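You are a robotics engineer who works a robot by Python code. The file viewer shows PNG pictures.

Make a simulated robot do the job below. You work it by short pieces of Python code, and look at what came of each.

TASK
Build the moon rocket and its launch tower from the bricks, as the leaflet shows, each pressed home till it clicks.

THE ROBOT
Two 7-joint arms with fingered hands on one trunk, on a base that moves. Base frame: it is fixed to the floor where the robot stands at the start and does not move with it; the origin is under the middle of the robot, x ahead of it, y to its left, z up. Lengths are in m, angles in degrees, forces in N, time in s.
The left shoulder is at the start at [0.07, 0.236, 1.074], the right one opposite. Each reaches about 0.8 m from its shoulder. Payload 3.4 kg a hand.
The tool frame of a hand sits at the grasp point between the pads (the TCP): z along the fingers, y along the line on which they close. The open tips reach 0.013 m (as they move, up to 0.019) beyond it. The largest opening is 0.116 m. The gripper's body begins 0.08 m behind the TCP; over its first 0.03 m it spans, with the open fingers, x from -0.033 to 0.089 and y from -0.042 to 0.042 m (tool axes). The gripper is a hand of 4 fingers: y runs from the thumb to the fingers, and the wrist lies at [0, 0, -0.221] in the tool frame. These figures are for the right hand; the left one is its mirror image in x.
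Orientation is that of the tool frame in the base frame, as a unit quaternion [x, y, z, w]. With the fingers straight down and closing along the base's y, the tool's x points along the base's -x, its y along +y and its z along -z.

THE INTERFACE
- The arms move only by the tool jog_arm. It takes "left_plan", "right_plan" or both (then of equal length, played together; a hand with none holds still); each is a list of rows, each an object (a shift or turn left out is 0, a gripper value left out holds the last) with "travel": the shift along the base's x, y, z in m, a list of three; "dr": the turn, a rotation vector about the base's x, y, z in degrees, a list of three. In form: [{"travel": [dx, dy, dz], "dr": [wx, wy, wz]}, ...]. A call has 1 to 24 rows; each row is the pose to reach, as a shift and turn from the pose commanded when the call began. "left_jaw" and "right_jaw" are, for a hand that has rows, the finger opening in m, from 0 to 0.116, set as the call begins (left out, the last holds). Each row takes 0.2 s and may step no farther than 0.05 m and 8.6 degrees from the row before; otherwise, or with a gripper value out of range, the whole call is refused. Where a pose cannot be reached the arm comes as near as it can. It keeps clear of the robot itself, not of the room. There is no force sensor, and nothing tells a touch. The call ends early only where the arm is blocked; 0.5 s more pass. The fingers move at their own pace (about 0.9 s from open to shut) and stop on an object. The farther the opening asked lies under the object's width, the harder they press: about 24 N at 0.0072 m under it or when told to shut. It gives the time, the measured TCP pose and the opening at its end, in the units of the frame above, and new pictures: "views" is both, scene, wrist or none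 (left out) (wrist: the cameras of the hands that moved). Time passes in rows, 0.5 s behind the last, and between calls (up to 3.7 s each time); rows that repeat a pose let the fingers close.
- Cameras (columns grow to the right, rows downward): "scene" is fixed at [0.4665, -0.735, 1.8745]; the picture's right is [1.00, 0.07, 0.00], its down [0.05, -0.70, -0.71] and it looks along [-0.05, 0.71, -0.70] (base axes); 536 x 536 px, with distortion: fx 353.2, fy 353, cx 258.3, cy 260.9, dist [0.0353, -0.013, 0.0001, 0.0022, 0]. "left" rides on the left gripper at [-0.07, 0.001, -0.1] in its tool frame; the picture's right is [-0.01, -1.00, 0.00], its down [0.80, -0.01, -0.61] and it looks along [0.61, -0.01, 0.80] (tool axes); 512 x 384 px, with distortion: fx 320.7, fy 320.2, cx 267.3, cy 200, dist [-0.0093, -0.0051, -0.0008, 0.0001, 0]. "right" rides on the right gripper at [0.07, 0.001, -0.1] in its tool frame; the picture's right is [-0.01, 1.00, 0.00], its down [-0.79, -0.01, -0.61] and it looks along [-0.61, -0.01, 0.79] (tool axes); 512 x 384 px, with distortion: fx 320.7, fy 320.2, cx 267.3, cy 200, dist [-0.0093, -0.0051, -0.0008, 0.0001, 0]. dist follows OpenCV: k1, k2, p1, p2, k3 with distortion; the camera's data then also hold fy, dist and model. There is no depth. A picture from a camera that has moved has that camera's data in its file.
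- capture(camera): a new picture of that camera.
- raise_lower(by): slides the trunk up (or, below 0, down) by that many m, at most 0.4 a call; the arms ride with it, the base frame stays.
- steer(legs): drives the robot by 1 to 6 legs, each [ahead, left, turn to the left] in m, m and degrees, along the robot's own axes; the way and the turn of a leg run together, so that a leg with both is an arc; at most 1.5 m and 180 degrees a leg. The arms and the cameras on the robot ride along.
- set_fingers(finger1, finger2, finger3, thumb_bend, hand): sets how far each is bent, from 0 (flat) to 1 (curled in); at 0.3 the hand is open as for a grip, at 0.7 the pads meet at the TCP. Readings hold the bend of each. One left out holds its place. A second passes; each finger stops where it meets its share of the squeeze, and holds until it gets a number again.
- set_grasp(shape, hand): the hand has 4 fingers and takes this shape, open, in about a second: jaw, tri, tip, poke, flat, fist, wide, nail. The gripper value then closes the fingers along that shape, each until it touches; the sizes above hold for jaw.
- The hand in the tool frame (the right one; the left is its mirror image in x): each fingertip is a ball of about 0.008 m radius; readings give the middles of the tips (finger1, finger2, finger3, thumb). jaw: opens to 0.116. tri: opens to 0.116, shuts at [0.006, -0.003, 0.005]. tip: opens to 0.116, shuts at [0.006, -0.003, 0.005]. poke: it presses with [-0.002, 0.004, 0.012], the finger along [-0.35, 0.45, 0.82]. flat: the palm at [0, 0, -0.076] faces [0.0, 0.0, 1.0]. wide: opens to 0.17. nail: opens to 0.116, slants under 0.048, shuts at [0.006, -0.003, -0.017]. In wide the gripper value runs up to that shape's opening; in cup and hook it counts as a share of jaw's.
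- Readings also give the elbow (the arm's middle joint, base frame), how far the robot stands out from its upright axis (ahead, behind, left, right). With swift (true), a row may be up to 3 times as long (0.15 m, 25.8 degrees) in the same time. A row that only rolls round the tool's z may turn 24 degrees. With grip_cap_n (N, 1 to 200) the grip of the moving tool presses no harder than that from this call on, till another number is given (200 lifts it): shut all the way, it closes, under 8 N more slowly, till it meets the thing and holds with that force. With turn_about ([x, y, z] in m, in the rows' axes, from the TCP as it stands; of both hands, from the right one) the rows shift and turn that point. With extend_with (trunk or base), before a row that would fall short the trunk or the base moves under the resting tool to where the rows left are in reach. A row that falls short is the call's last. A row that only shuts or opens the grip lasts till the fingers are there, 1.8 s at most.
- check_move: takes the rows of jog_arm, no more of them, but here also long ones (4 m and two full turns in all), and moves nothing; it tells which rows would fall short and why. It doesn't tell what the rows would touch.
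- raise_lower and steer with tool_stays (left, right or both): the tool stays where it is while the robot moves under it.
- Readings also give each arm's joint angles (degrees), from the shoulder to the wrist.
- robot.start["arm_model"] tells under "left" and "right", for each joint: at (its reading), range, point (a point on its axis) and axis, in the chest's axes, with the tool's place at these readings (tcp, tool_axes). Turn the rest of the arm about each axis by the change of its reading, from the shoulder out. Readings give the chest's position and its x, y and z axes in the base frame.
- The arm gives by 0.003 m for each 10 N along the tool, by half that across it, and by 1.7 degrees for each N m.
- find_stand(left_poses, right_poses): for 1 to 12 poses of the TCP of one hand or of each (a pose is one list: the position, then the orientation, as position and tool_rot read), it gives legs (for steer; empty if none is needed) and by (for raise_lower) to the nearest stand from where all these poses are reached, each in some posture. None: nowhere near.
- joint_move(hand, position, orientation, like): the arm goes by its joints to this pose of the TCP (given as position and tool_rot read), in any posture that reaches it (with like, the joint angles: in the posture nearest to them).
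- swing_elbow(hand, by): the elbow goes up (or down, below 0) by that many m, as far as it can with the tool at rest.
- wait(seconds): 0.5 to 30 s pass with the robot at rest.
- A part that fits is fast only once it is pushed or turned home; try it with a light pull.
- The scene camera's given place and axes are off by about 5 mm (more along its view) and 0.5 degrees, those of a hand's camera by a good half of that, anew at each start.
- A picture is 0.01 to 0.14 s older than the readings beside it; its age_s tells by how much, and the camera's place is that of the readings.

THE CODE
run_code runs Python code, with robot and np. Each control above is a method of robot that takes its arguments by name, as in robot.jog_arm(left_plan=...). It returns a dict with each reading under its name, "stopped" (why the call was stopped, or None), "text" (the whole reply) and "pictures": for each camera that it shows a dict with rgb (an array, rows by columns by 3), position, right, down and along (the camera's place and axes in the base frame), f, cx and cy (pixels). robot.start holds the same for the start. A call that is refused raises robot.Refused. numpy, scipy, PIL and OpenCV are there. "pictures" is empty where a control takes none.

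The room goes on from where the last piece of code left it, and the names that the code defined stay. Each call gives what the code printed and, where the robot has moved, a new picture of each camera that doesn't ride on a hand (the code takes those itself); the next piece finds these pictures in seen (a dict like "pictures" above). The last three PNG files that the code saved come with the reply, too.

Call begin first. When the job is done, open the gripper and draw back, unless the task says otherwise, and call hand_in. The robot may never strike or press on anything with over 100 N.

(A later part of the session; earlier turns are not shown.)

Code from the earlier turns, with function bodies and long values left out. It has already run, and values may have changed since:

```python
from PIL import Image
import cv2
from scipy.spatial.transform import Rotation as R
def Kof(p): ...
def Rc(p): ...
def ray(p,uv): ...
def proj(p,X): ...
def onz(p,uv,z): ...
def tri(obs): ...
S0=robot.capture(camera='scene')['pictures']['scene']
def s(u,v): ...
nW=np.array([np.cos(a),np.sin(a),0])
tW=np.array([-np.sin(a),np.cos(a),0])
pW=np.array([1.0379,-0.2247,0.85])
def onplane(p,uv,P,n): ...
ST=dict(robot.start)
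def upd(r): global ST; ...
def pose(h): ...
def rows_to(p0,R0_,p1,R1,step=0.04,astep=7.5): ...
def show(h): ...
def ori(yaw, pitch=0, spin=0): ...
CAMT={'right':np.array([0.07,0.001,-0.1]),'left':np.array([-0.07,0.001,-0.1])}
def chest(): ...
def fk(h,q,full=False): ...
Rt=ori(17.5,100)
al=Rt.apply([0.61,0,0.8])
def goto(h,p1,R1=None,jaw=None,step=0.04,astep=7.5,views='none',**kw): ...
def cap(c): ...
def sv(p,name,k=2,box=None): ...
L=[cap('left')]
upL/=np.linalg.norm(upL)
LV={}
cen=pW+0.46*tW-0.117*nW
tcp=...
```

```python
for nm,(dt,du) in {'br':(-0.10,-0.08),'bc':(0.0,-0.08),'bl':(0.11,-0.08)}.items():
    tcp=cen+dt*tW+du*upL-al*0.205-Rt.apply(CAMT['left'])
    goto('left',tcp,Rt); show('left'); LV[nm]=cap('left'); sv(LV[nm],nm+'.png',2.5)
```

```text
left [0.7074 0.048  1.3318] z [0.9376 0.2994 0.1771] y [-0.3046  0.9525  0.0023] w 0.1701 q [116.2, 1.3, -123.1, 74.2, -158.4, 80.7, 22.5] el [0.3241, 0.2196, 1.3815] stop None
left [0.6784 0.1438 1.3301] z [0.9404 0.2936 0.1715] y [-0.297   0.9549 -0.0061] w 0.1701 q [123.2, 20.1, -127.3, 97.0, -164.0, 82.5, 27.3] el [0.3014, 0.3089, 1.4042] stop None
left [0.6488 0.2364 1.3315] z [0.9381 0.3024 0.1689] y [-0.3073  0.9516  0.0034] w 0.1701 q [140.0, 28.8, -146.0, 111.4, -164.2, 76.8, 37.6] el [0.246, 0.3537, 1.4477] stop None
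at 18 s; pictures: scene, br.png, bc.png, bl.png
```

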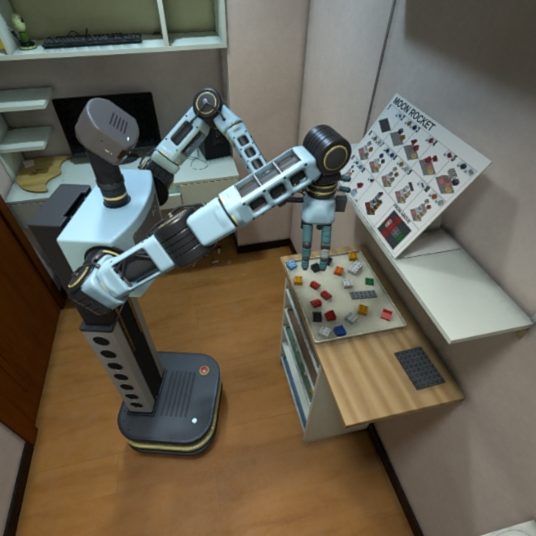

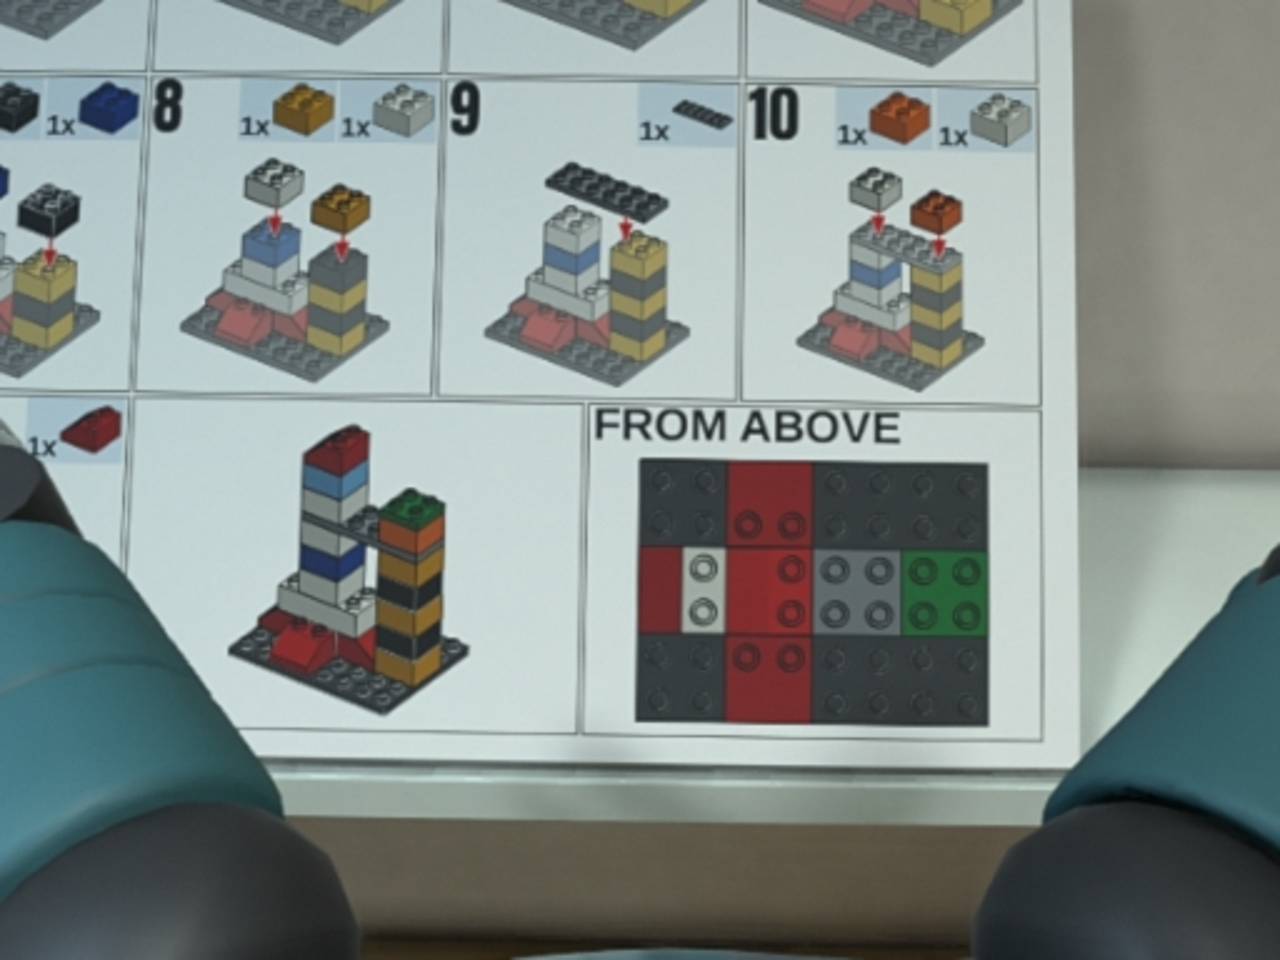

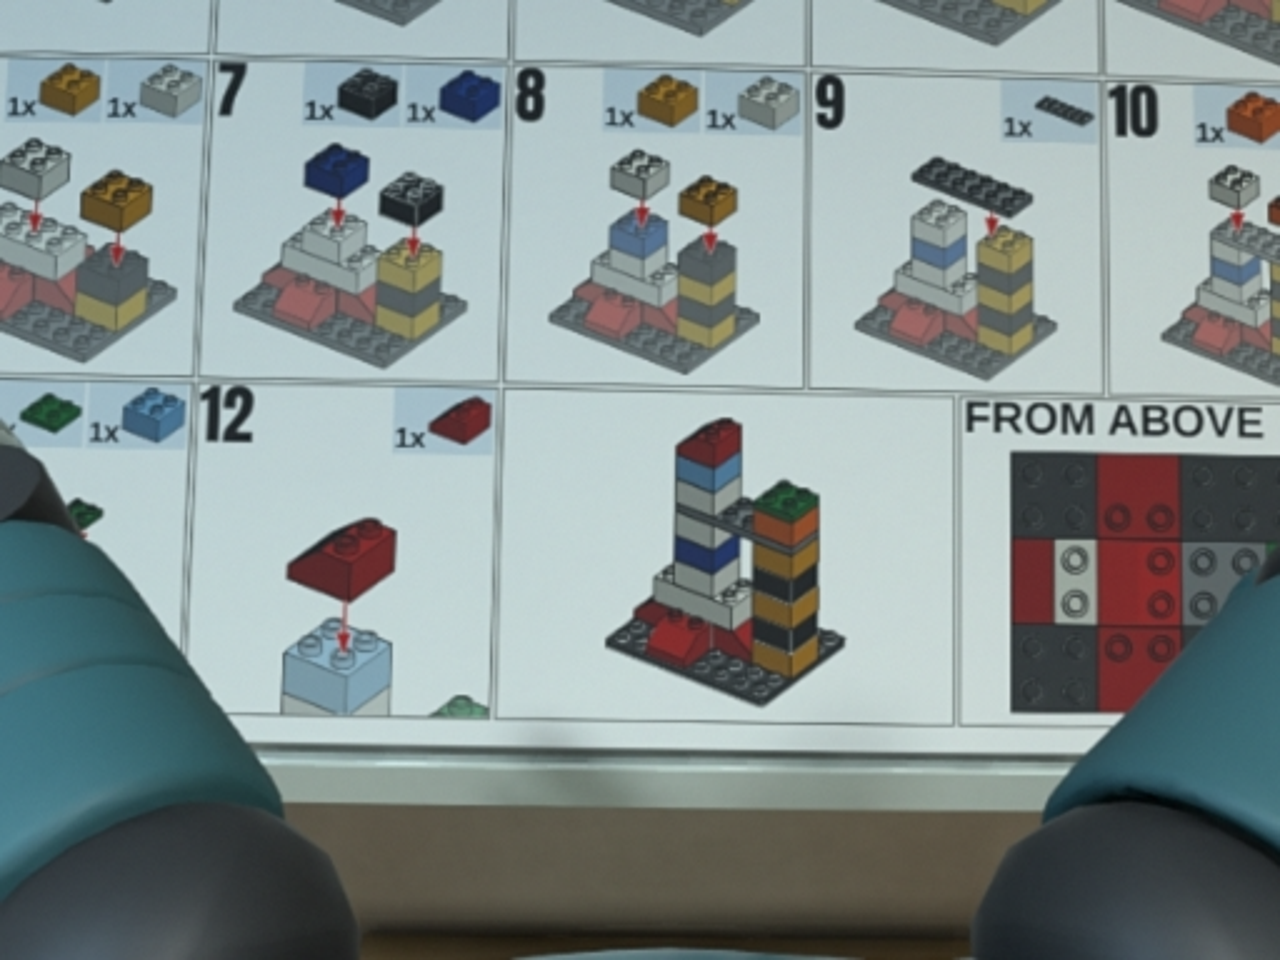

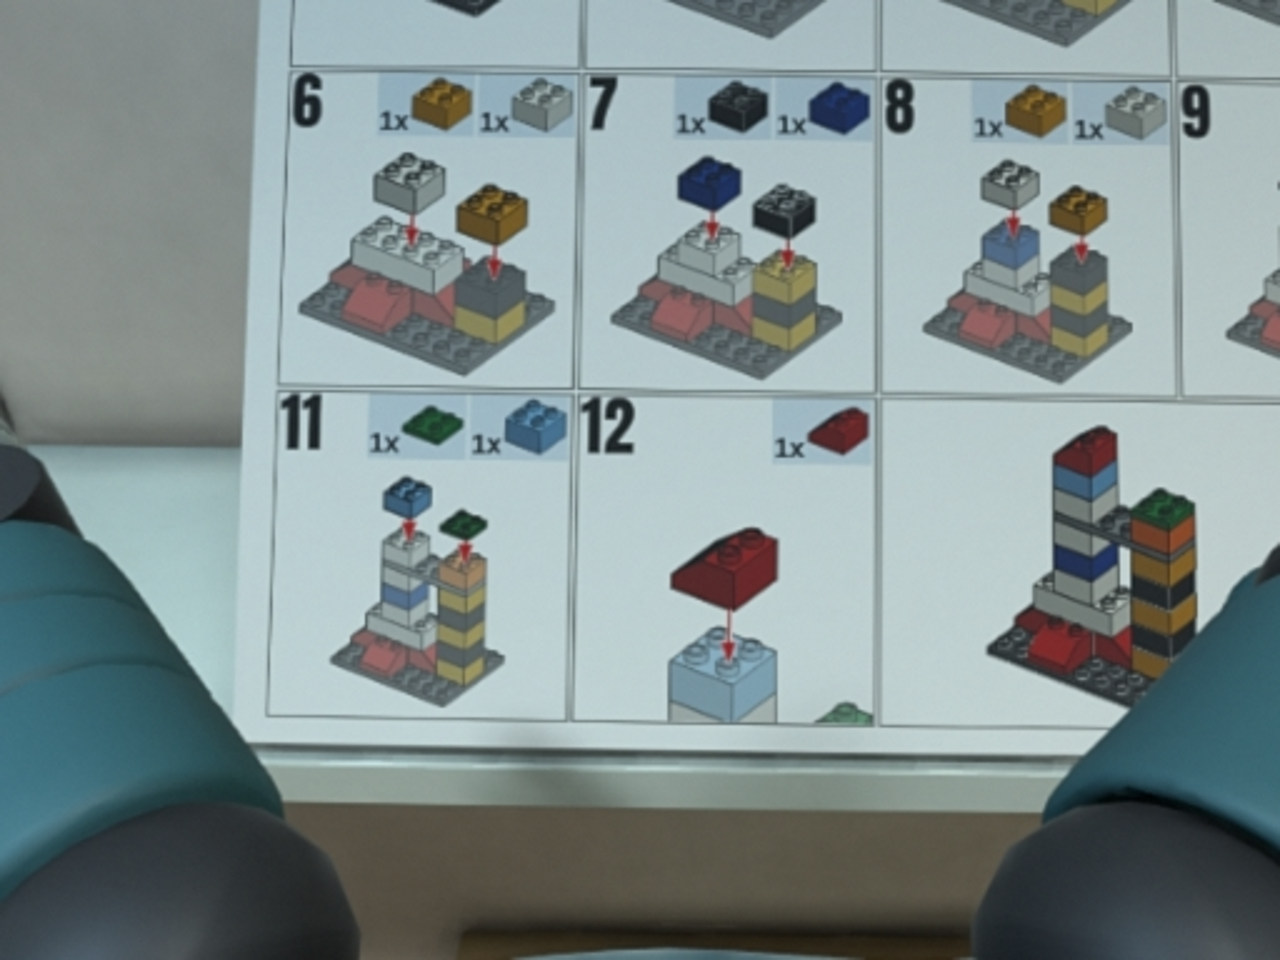

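```python
def W(n,t,z): 
    p=pW+n*nW+t*tW; p[2]=z; return p
def toW(p): 
    p=np.array(p); return np.array([(p-pW)@nW,(p-pW)@tW,p[2]])
print(toW(pose('left')[0]),toW(pose('right')[0]))
goto('left',W(-0.38,0.50,1.30),ori(17.5,85)); show('left')
goto('left',W(-0.33,0.48,1.10),ori(17.5,55)); show('left')
T=[cap('left')]; sv(T[0],'a.png',2.5)
```

```text
[-0.2324  0.5568  1.3315] [-0.4394  0.2217  1.3578]
left [0.5259 0.1369 1.3006] z [ 0.9501  0.2997 -0.0862] y [-0.301   0.9536 -0.0025] w 0.1701 q [145.4, 22.3, -128.0, 130.3, -134.4, 91.4, 35.3] el [0.2336, 0.3181, 1.4786] stop None
left [0.5782 0.1353 1.1004] z [ 0.7807  0.2467 -0.5741] y [-0.2998  0.954   0.0023] w 0.1701 q [120.5, 22.3, -130.2, 112.6, -129.8, 72.5, 29.5] el [0.3044, 0.3178, 1.3879] stop None
at 21 s; pictures: scene, a.png
```

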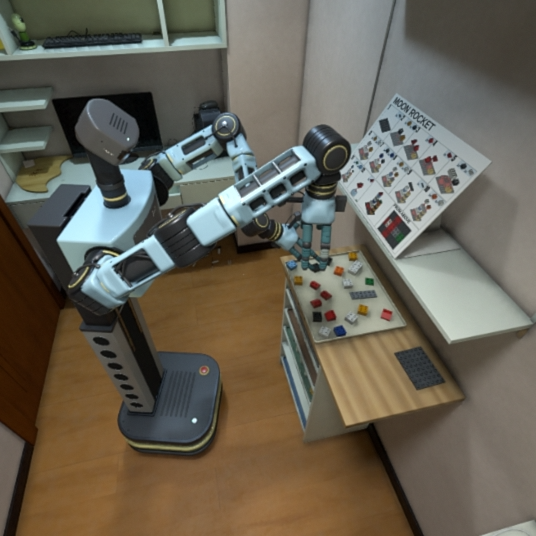

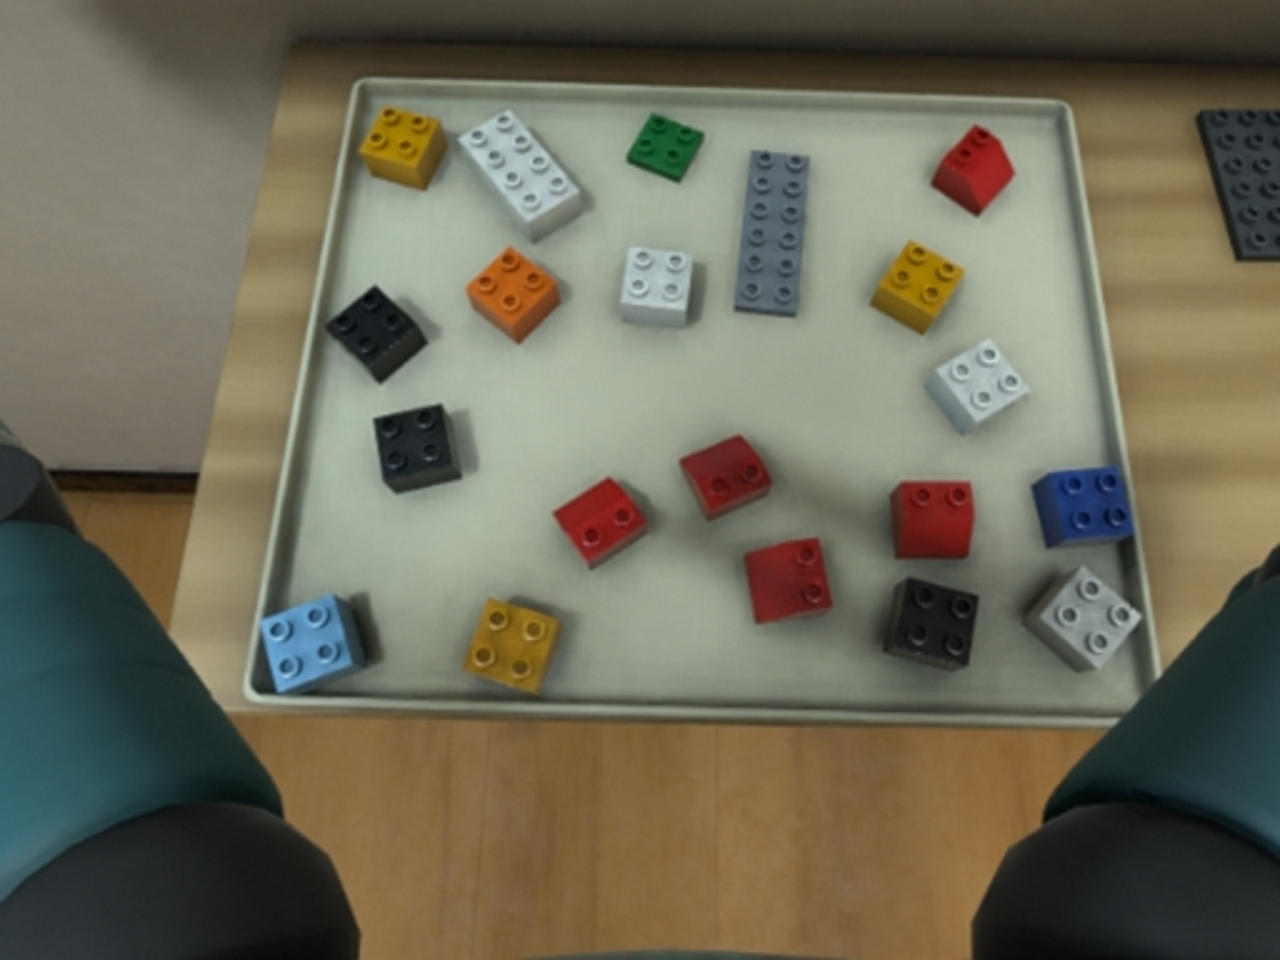

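```python
def grip(h,w,n=5,**kw):
    a={h+'_plan':[dict(travel=[0,0,0])]*n,h+'_jaw':w}; a.update(kw)
    return upd(robot.jog_arm(**a))
ims=[]
for sh in ['jaw','tri','tip','nail']:
    upd(robot.set_grasp(shape=sh,hand='right'))
    for w in [0.06,0.045,0.032,0.0]:
        grip('right',w,3); print(sh,w,ST['right_grip_width'],ST['right_bend'],ST['right_fingertips'])
        if w==0.032: ims.append(cap('right')['rgb'])
sv(np.vstack([np.hstack(ims[:2]),np.hstack(ims[2:])]),'a.png',1.4)
```

```text
jaw 0.06 0.0606 [0.49, 0.49, 0.49, 0.49] [[0.0194, 0.0384, 0.005], [-0.0188, 0.0381, 0.0047], [-0.0196, -0.0378, 0.0051], [0.0189, -0.0377, 0.0046]]
jaw 0.045 0.0453 [0.55, 0.55, 0.55, 0.54] [[0.0192, 0.0307, 0.0042], [-0.0185, 0.0298, 0.0037], [-0.0198, -0.03, 0.004], [0.0189, -0.0302, 0.0042]]
jaw 0.032 0.0312 [0.59, 0.59, 0.59, 0.59] [[0.0194, 0.0238, 0.0039], [-0.0188, 0.0238, 0.0042], [-0.0193, -0.0236, 0.0046], [0.0197, -0.0242, 0.0052]]
jaw 0.0 0.0003 [0.71, 0.72, 0.72, 0.7] [[0.019, 0.0055, 0.0049], [-0.0186, 0.0044, 0.0041], [-0.0189, -0.0047, 0.004], [0.0194, -0.0027, 0.0031]]
tri 0.06 0.0598 [0.49, 0.5, 0.49, 0.49] [[0.0189, 0.0381, 0.0047], [-0.0195, 0.0385, 0.0045], [-0.0194, -0.0378, 0.0055], [0.0196, -0.0382, 0.0048]]
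tri 0.045 0.0446 [0.55, 0.54, 0.55, 0.54] [[0.0191, 0.0301, 0.005], [-0.0189, 0.0314, 0.0044], [-0.0189, -0.03, 0.004], [0.0188, -0.0296, 0.0045]]
tri 0.032 0.0308 [0.59, 0.59, 0.59, 0.59] [[0.019, 0.0224, 0.0051], [-0.0193, 0.0228, 0.0052], [-0.0189, -0.0226, 0.0047], [0.0187, -0.0239, 0.0058]]
tri 0.0 0.0 [0.71, 0.72, 0.72, 0.7] [[0.0194, 0.0068, 0.0048], [-0.0187, 0.0045, 0.0036], [-0.0186, -0.0048, 0.0039], [0.019, -0.0039, 0.004]]
tip 0.06 0.0592 [0.5, 0.5, 0.49, 0.5] [[0.0191, 0.0384, 0.0045], [-0.019, 0.0379, 0.0056], [-0.0195, -0.0373, 0.0055], [0.0188, -0.0377, 0.0052]]
tip 0.045 0.0444 [0.55, 0.54, 0.54, 0.55] [[0.0189, 0.0296, 0.0046], [-0.0194, 0.0316, 0.0053], [-0.0191, -0.0316, 0.0049], [0.0187, -0.0298, 0.005]]
tip 0.032 0.0313 [0.59, 0.59, 0.59, 0.59] [[0.0192, 0.023, 0.0037], [-0.0193, 0.0243, 0.006], [-0.0192, -0.0241, 0.005], [0.0191, -0.024, 0.0046]]
tip 0.0 0.0 [0.71, 0.71, 0.71, 0.7] [[0.0193, 0.0074, 0.004], [-0.0195, 0.0055, 0.0045], [-0.0191, -0.0046, 0.0064], [0.0189, -0.0018, 0.0041]]
nail 0.06 0.06 [0.5, 0.5, 0.5, 0.48] [[0.0187, 0.0383, -0.0056], [-0.019, 0.0375, -0.0059], [-0.0189, -0.0376, -0.0057], [0.0187, -0.0377, -0.0065]]
nail 0.045 0.0456 [0.59, 0.59, 0.59, 0.48] [[0.019, 0.0265, -0.0136], [-0.0188, 0.0285, -0.014], [-0.0197, -0.0271, -0.0135], [0.0192, -0.027, -0.014]]
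nail 0.032 0.0317 [0.63, 0.63, 0.62, 0.48] [[0.0195, 0.0234, -0.0179], [-0.0186, 0.0234, -0.0175], [-0.019, -0.0243, -0.0184], [0.0181, -0.0239, -0.0184]]
nail 0.0 0.0001 [0.78, 0.77, 0.77, 0.54] [[0.0187, 0.0041, -0.0187], [-0.0192, 0.0042, -0.0182], [-0.0193, -0.0049, -0.0178], [0.0184, -0.0056, -0.019]]
at 53 s; pictures: scene, a.png
```

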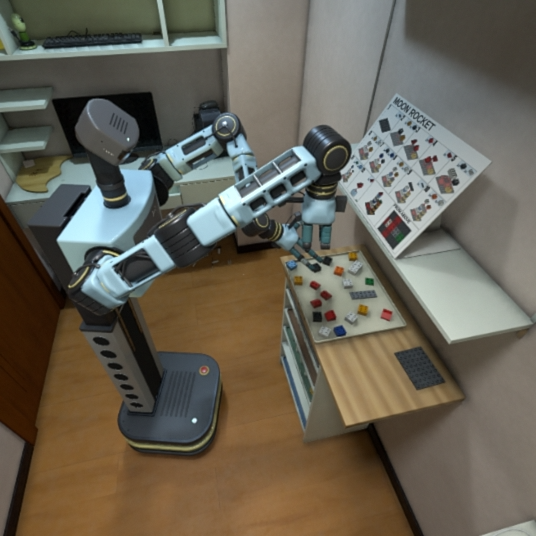

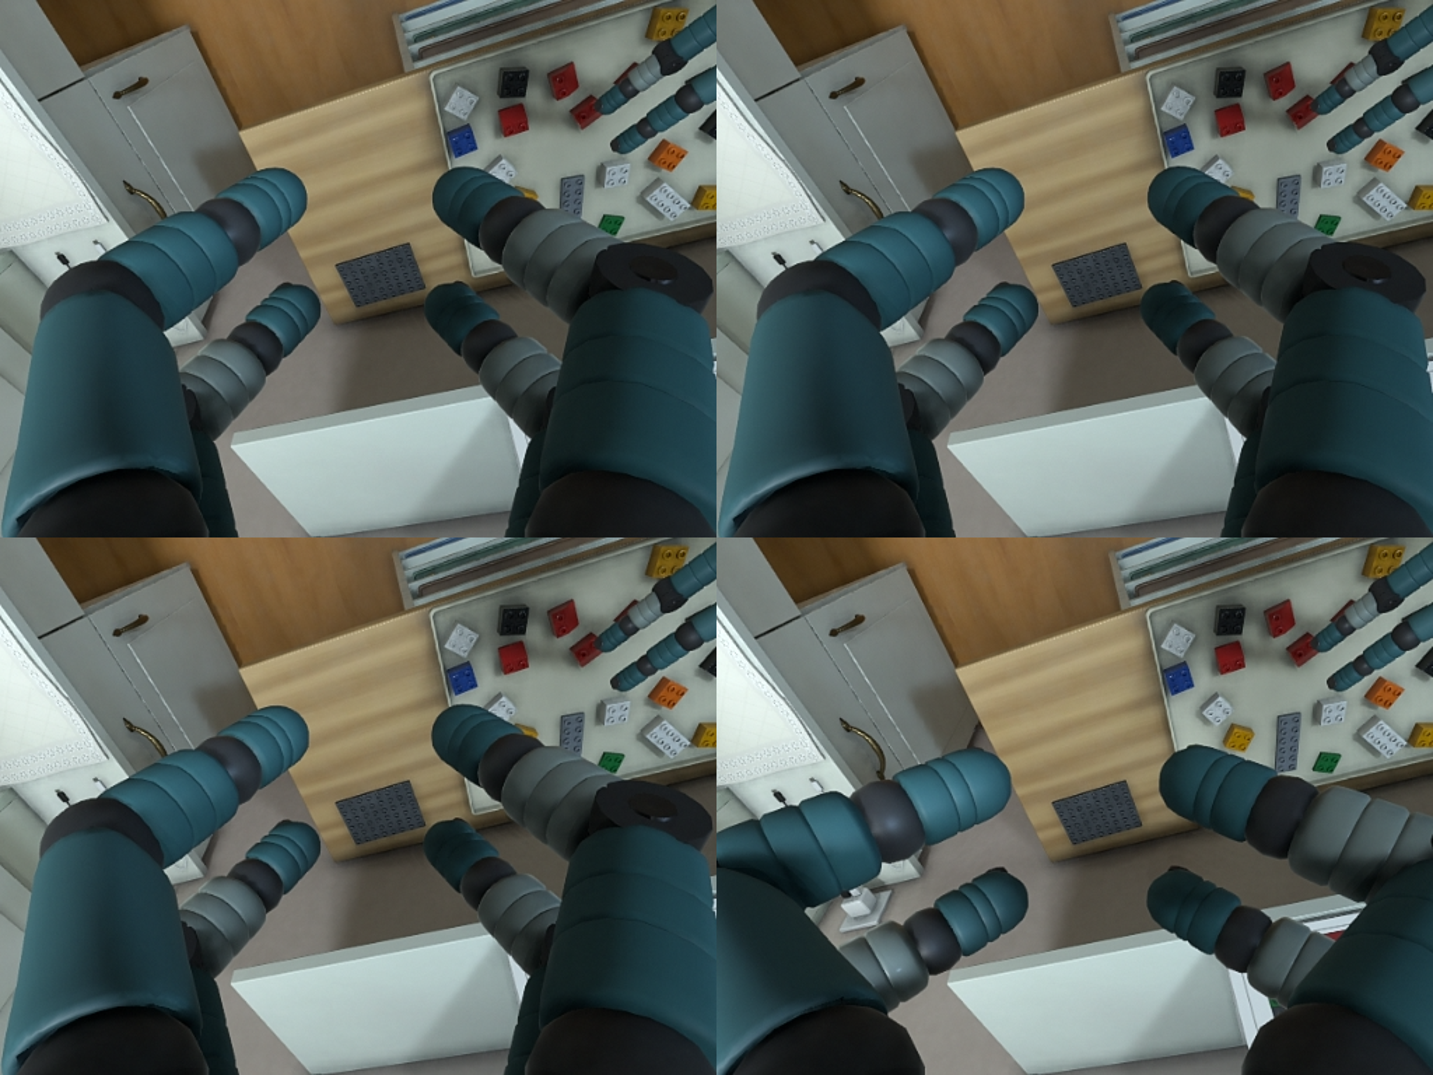

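```python
upd(robot.set_grasp(shape='jaw',hand='right'))
for b in [0.0,0.15,0.3,0.45]:
    upd(robot.set_fingers(finger1=0.58,thumb_bend=0.58,finger2=b,finger3=b,hand='right')); print(b,ST['right_bend'],ST['right_fingertips'],ST['right_grip_width'])
upd(robot.set_grasp(shape='jaw',hand='right'))
for uv in [(762,1105),(700,905),(920,1068)]:
    print('furn',toW(onz(S0,(uv[0]/2.5,uv[1]/2.5),0)))
for uv in [(558,980),(545,1070),(490,1130)]:
    print('base',onz(S0,(uv[0]/2.5,uv[1]/2.5),0.1))
R1=cap('right'); sv(R1,'a.png',2)
print(toW([0,0,0]),ST['robot x, y, heading'],ST['chest position'],ST['trunk travel left (down, up)'])
```

```text
0.0 [0.53, 0.01, 0.0, 0.57] [[0.0191, 0.0323, 0.0072], [-0.0194, 0.0912, -0.0116], [-0.0191, -0.093, -0.0121], [0.0189, -0.0269, 0.0045]] 0.0441
0.15 [0.57, 0.15, 0.15, 0.57] [[0.0193, 0.0268, 0.0048], [-0.0188, 0.0792, -0.002], [-0.0193, -0.0798, -0.0017], [0.0189, -0.0269, 0.0045]] 0.0392
0.3 [0.57, 0.3, 0.3, 0.57] [[0.0193, 0.0268, 0.0048], [-0.0197, 0.0661, 0.0042], [-0.0192, -0.0659, 0.0052], [0.0189, -0.0269, 0.0045]] 0.0392
0.45 [0.57, 0.43, 0.41, 0.57] [[0.0193, 0.0268, 0.0048], [-0.0188, 0.0467, 0.0047], [-0.0182, -0.0502, 0.0061], [0.0189, -0.0269, 0.0045]] 0.0392
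furn [-0.3267  0.2419  0.    ]
furn [-0.323   0.6878  0.    ]
furn [0.0083 0.2344 0.    ]
base [0.2295 0.0864 0.1   ]
base [ 0.2289 -0.0921  0.1   ]
base [ 0.1435 -0.2028  0.1   ]
[-0.9223  0.5264  0.    ] [-0.0019, -0.0013, 0.3] [0.0046, 0.0004, 1.2722] [-0.781, 0.159]
at 60 s; pictures: scene, a.png
```

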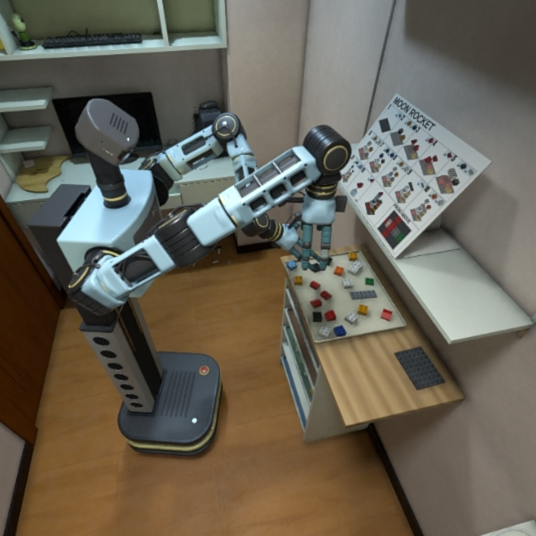

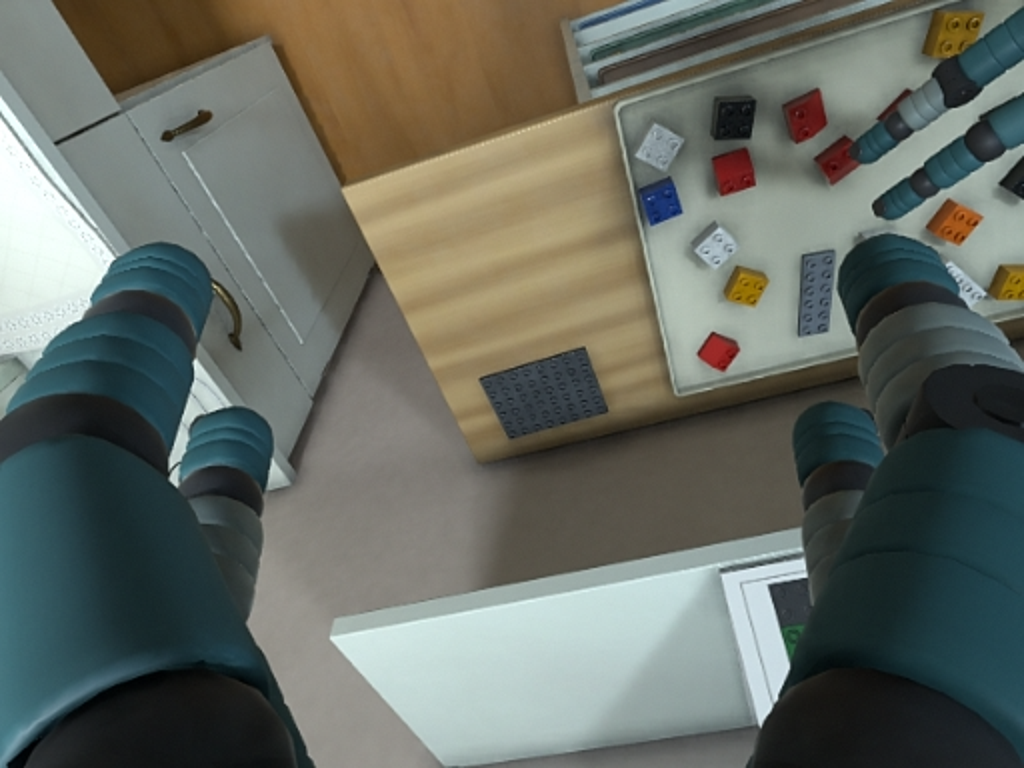

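```python
print(toW(tri([(R1,(331/2,636/2)),(S0,s(676,1042))])[0]),toW(tri([(R1,(333/2,619/2)),(S0,s(678,1056))])[0]))
goto('left',np.array([0.38,0.25,1.08]),ori(0,30)); show('left')
goto('right',np.array([0.36,-0.24,1.08]),ori(0,0)); show('right')
tg=W(-0.69,0.33,0); print(tg)
```

```text
[-0.2012  0.0029  1.2231] [-0.1982  0.      1.2102]
left [0.4373 0.219  1.085 ] z [ 0.596   0.0594 -0.8008] y [-0.0822  0.9965  0.0127] w 0.1701 q [121.7, 67.7, -124.7, 144.3, -125.2, 73.3, -2.9] el [0.1843, 0.4784, 1.326] stop None
right [ 0.3572 -0.2429  1.081 ] z [ 0.002  0.002 -1.   ] y [0.002 1.    0.002] w 0.1149 q [129.5, 69.5, -125.6, 132.6, -79.2, 82.7, 148.4] el [0.172, -0.4841, 1.3368] stop None
[ 0.2806 -0.1175  0.    ]
at 64 s; pictures: scene
```

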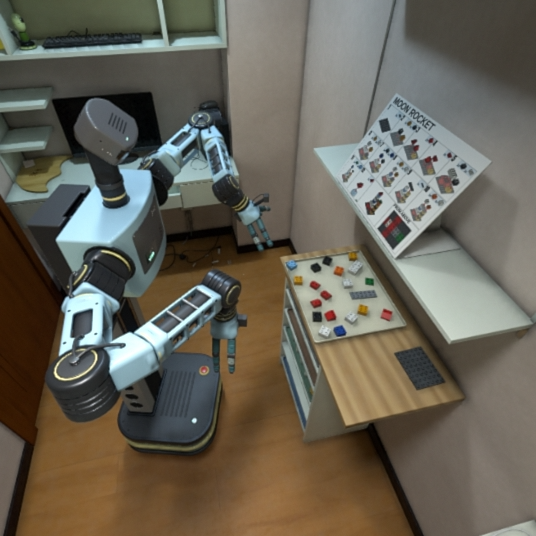

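```python
upd(robot.set_grasp(shape='jaw',hand='left'))
goto('left',np.array([0.34,0.30,1.05]),ori(0,5)); show('left')
print(toW(onz(R1,(270/2,40/2),0)),toW(onz(R1,(377/2,262/2),0)))
for z in [0.7,0.8,0.9]: print(toW(onz(R1,(295/2,484/2),z)),toW(onz(R1,(20/2,170/2),z)),toW(onz(S0,(530,522),z)))
print(ST['stands out'])
```

```text
left [0.3406 0.3006 1.0488] z [ 0.0819 -0.004  -0.9966] y [ 0.0002  1.     -0.004 ] w 0.1155 q [123.4, 90.5, -124.3, 139.1, -94.5, 86.3, -41.2] el [0.0961, 0.509, 1.2735] stop None
[-0.4797 -0.3304  0.    ] [ 0.0249 -0.3434  0.    ]
[ 0.0877 -0.3724  0.7   ] [-0.4686 -0.4109  0.7   ] [ 0.051 -0.291  0.7  ]
[ 0.0092 -0.2913  0.8   ] [-0.4737 -0.3247  0.8   ] [-0.0128 -0.293   0.8   ]
[-0.0692 -0.2102  0.9   ] [-0.4787 -0.2385  0.9   ] [-0.0766 -0.2951  0.9   ]
[0.424, 0.263, 0.575, 0.554]
at 68 s; pictures: scene
```

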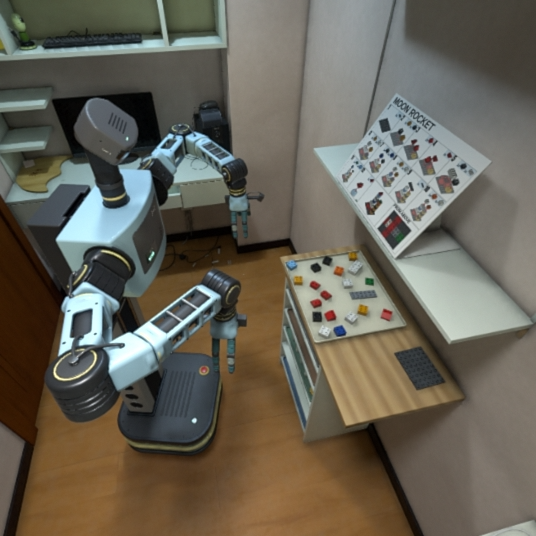

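```python
def drive(n,t,head=17.5,**kw):
    x,y,hd=ST['robot x, y, heading']; tg=W(n,t,0); d=R.from_euler('z',-hd,degrees=True).apply([tg[0]-x,tg[1]-y,0])
    legs=[[float(d[0]),float(d[1]),0.]]
    if abs(head-hd)>1.0:
        d=R.from_euler('z',-head,degrees=True).apply([tg[0]-x,tg[1]-y,0])
        legs=[[0,0,head-hd],[float(d[0]),float(d[1]),0.]]
    r=upd(robot.steer(legs=legs,**kw)); x,y,hd=ST['robot x, y, heading']; print('base',toW([x,y,0]),hd,r['stopped']); return r
drive(-0.70,0.35)
def showW(h):
    p,Rr=pose(h); M=R.from_euler('z',-17.5,degrees=True).as_matrix()@Rr.as_matrix()
    print(h,'W',toW(p),'z',M[:,2].round(3),'x',M[:,0].round(3),'w',ST[h+'_grip_width'],'q',ST[h+'_joint angles'],'el',toW(ST[h+'_elbow']).round(2),'stop',ST['stopped'])
showW('left');showW('right')
sv(cap('right'),'a.png',2)
```

```text
base [-0.6919  0.3507  0.    ] 17.4 None
left W [-0.3552  0.6481  1.0481] z [ 0.082 -0.003 -0.997] x [-0.997  0.    -0.082] w 0.1155 q [123.4, 90.4, -124.3, 139.1, -94.5, 86.2, -41.1] el [-0.6   0.86  1.27] stop None
right W [-0.3364  0.1065  1.0805] z [-0.002  0.    -1.   ] x [-1.     0.002  0.002] w 0.1149 q [129.5, 69.5, -125.5, 132.6, -79.2, 82.8, 148.4] el [-0.52 -0.13  1.34] stop None
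at 71 s; pictures: scene, a.png
```

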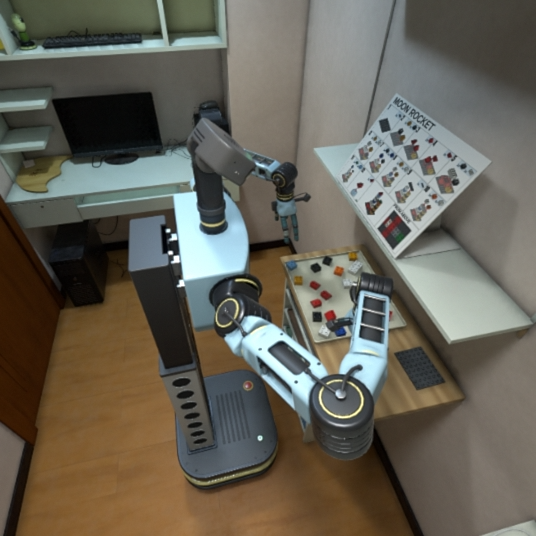

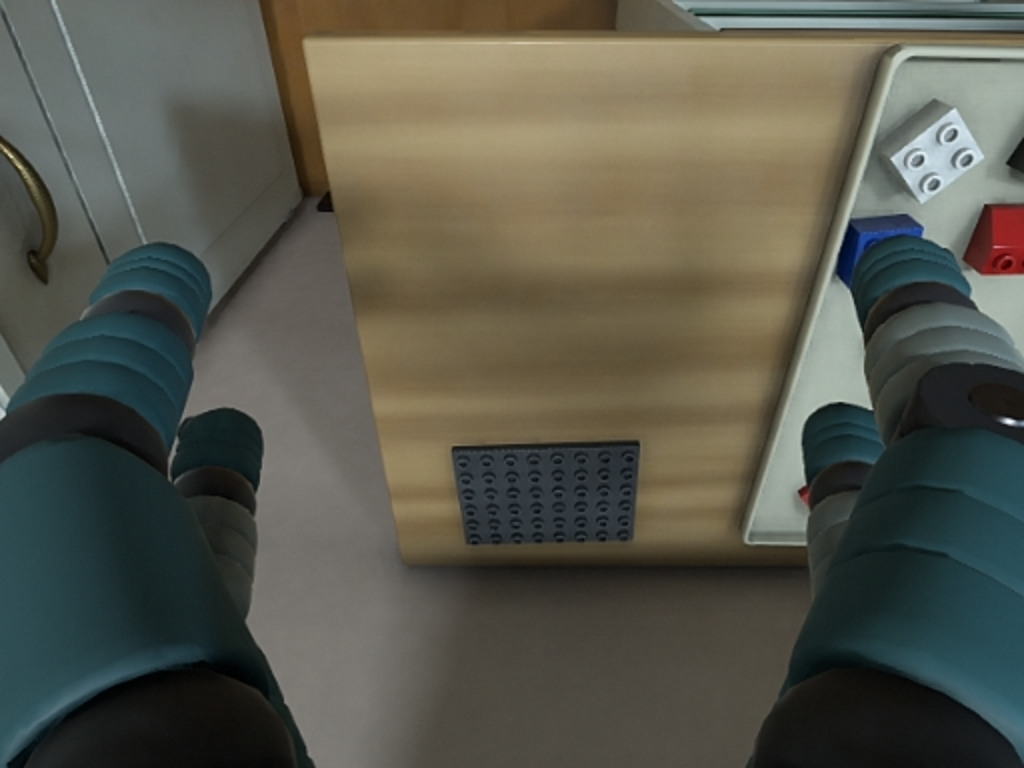

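```python
RW=R.from_euler('z',17.5,degrees=True); OW=np.array([pW[0],pW[1],0.])
def poseW(h):
    p,Rr=pose(h); return toW(p),RW.inv()*Rr
def capW(c):
    p=cap(c); q=dict(rgb=p['rgb'],K=Kof(p),dist=np.array(p['dist'],float),cam=c,
        p0=toW(p['position']),R0=RW.inv().as_matrix()@Rc(p))
    if c!='scene':
        tp,tR=poseW(c); q['tp']=tp; q['tR']=tR.as_matrix(); q['tips']=np.array(ST[c+'_fingertips']); q['q']=list(ST[c+'_joint angles'])
    return q
def gw(h,p,Rw_=None,**kw):
    r=goto(h,W(*p),None if Rw_ is None else RW*Rw_,**kw); return r
V=[]
gw('right',(-0.30,0.34,0.99),ori(0,0)); showW('right'); V.append(capW('right'))
gw('right',(-0.29,0.36,0.915),ori(0,0)); showW('right'); V.append(capW('right'))
sv(V[0],'a.png',2.5); sv(V[1],'b.png',2.5)
for v in V: print(v['tR'].T@(v['p0']-v['tp']),R.from_matrix(v['tR'].T@v['R0']).as_rotvec(degrees=True))
```

```text
right W [-0.3028  0.342   0.9918] z [ 0.001 -0.004 -1.   ] x [-1.     0.002 -0.001] w 0.1149 q [111.6, 11.9, -122.0, 105.2, -74.2, 59.6, 173.0] el [-0.37  0.08  1.36] stop None
right W [-0.2911  0.3591  0.9125] z [ 0.     0.002 -1.   ] x [-1.    -0.004 -0.   ] w 0.1149 q [101.9, 4.0, -127.7, 94.5, -78.7, 52.8, 172.3] el [-0.35  0.12  1.32] stop None
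[ 0.0694 -0.0006 -0.0985] [-29.0695 -29.3025  87.0242]
[ 0.0688 -0.0012 -0.1004] [-29.335  -29.2189  86.9526]
at 74 s; pictures: scene, a.png, b.png
```

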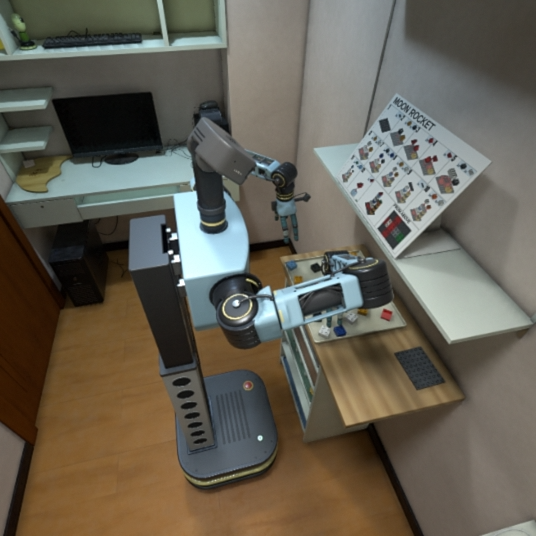

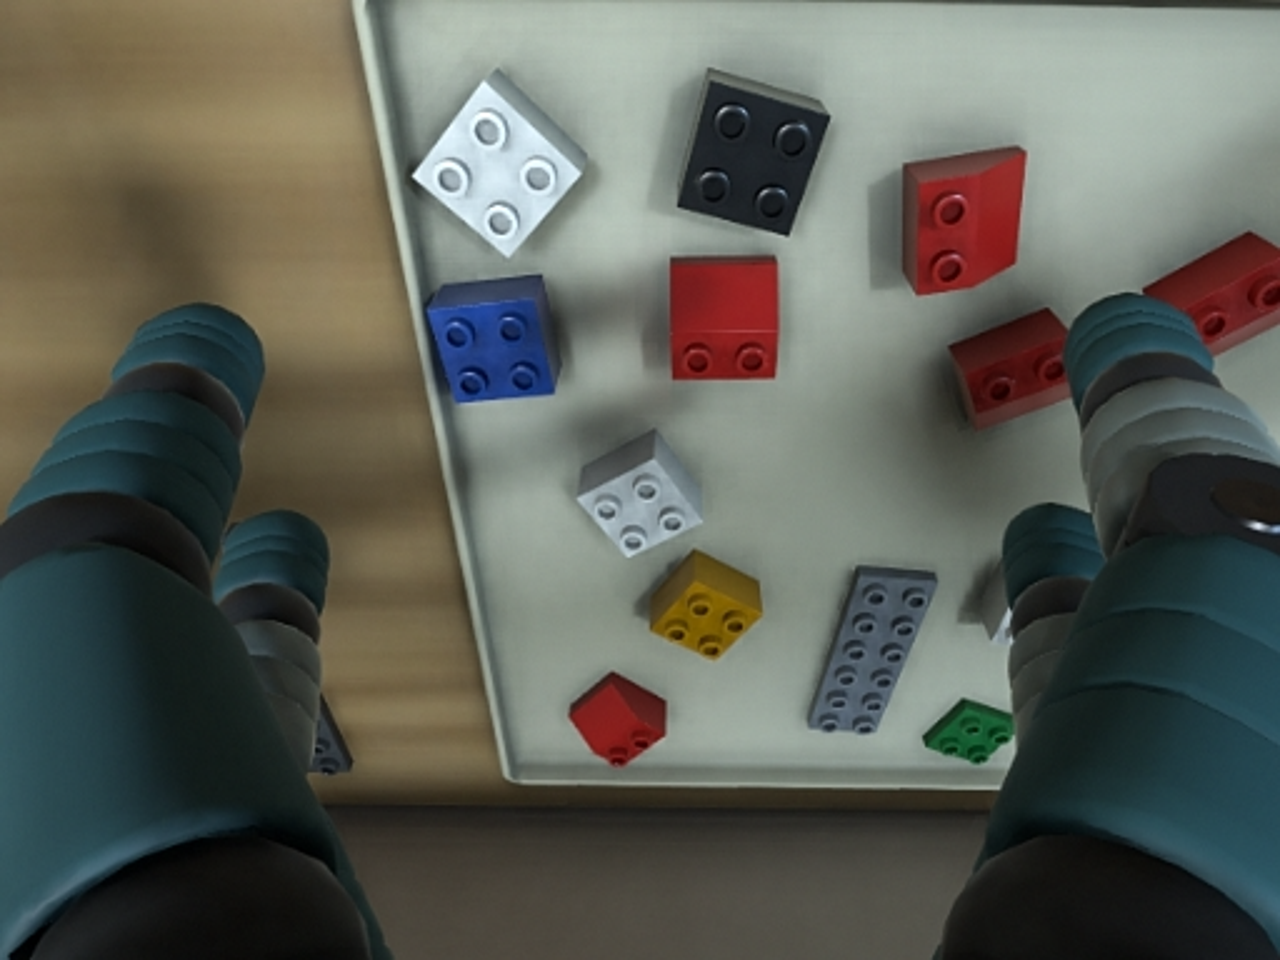

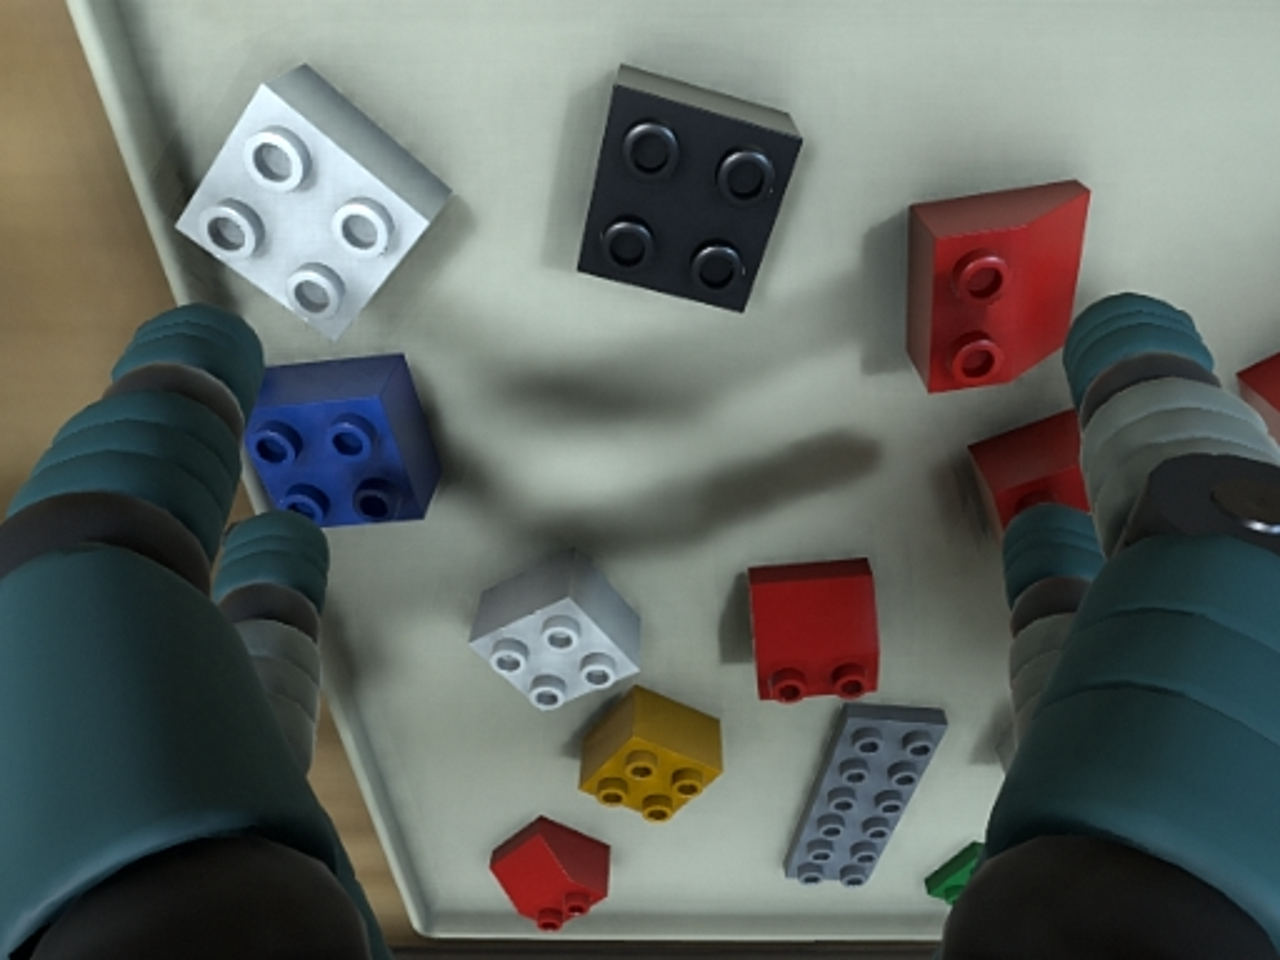

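```python
def rayW(v,uv):
    n=cv2.undistortPoints(np.array([[uv]],float),v['K'],v['dist'])[0,0]
    d=v.get('R',v['R0'])@np.array([n[0],n[1],1.]); return v.get('p',v['p0']),d/np.linalg.norm(d)
def onzW(v,uv,z):
    o,d=rayW(v,uv); return o+d*(z-o[2])/d[2]
def px(u,v,k=2.5): return ((u+.5)/k-.5,(v+.5)/k-.5)
for nm,a,b in [('red',(697,357),(788,685)),('white',(646,486),(561,632)),('black',(731,122),(651,149)),('blue',(512,327),(351,434)),('red2',(950,208),(981,274))]:
    print(nm,onzW(V[0],px(*a),0.879),onzW(V[1],px(*b),0.879))
r=gw('right',(-0.30,0.34,0.99),ori(0,0)); print(r['text']); V.append(capW('right')); sv(V[-1],'a.png',2.5)
```

```text
red [-0.264   0.3481  0.879 ] [-0.198  0.388  0.879]
white [-0.2175  0.3319  0.879 ] [-0.2181  0.3317  0.879 ]
black [-0.3274  0.3557  0.879 ] [-0.3274  0.3552  0.879 ]
blue [-0.2739  0.2954  0.879 ] [-0.2747  0.2951  0.879 ]
red2 [-0.3062  0.4132  0.879 ] [-0.3068  0.4121  0.879 ]
time_s: 75.3
left_position: [0.5025, 0.2893, 1.0478]
left_tool_rot: [-0.152, 0.987, 0.005, 0.042]
left_grip_width: 0.1155
left_shape: jaw
left_bend: [0.3, 0.3, 0.3, 0.29]
left_fingertips: [[-0.019, 0.0662, 0.0051], [0.0196, 0.0661, 0.0045], [0.0188, -0.0658, 0.0056], [-0.0188, -0.0663, 0.0053]]
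left_joint angles: [123.4, 90.5, -124.4, 139.2, -94.6, 86.2, -41.1]
left_elbow: [0.2098, 0.4144, 1.2735]
right_position: [0.6489, 0.0102, 0.9902]
right_tool_rot: [-0.152, 0.988, 0.003, 0.0]
right_grip_width: 0.1149
right_shape: jaw
right_bend: [0.3, 0.3, 0.3, 0.3]
right_fingertips: [[0.0188, 0.0663, 0.0045], [-0.0189, 0.0666, 0.0058], [-0.0189, -0.0653, 0.0044], [0.0189, -0.0659, 0.0051]]
right_joint angles: [112.1, 12.0, -122.6, 104.8, -73.5, 58.7, 172.0]
right_elbow: [0.6676, -0.2604, 1.3603]
right joints allow a turn about the tool's z of: [0.0, -340.0]
trunk travel left (down, up): [-0.78, 0.16]
robot x, y, heading: [0.2726, -0.0983, 17.4]
stands out: [0.436, 0.263, 0.576, 0.33]
chest position: [0.2712, -0.0991, 1.2738]
chest axes: [[0.9539, 0.3001, -0.0022], [-0.3001, 0.9539, -0.0013], [0.0017, 0.0019, 1.0]]
at 75 s; pictures: scene, a.png
```

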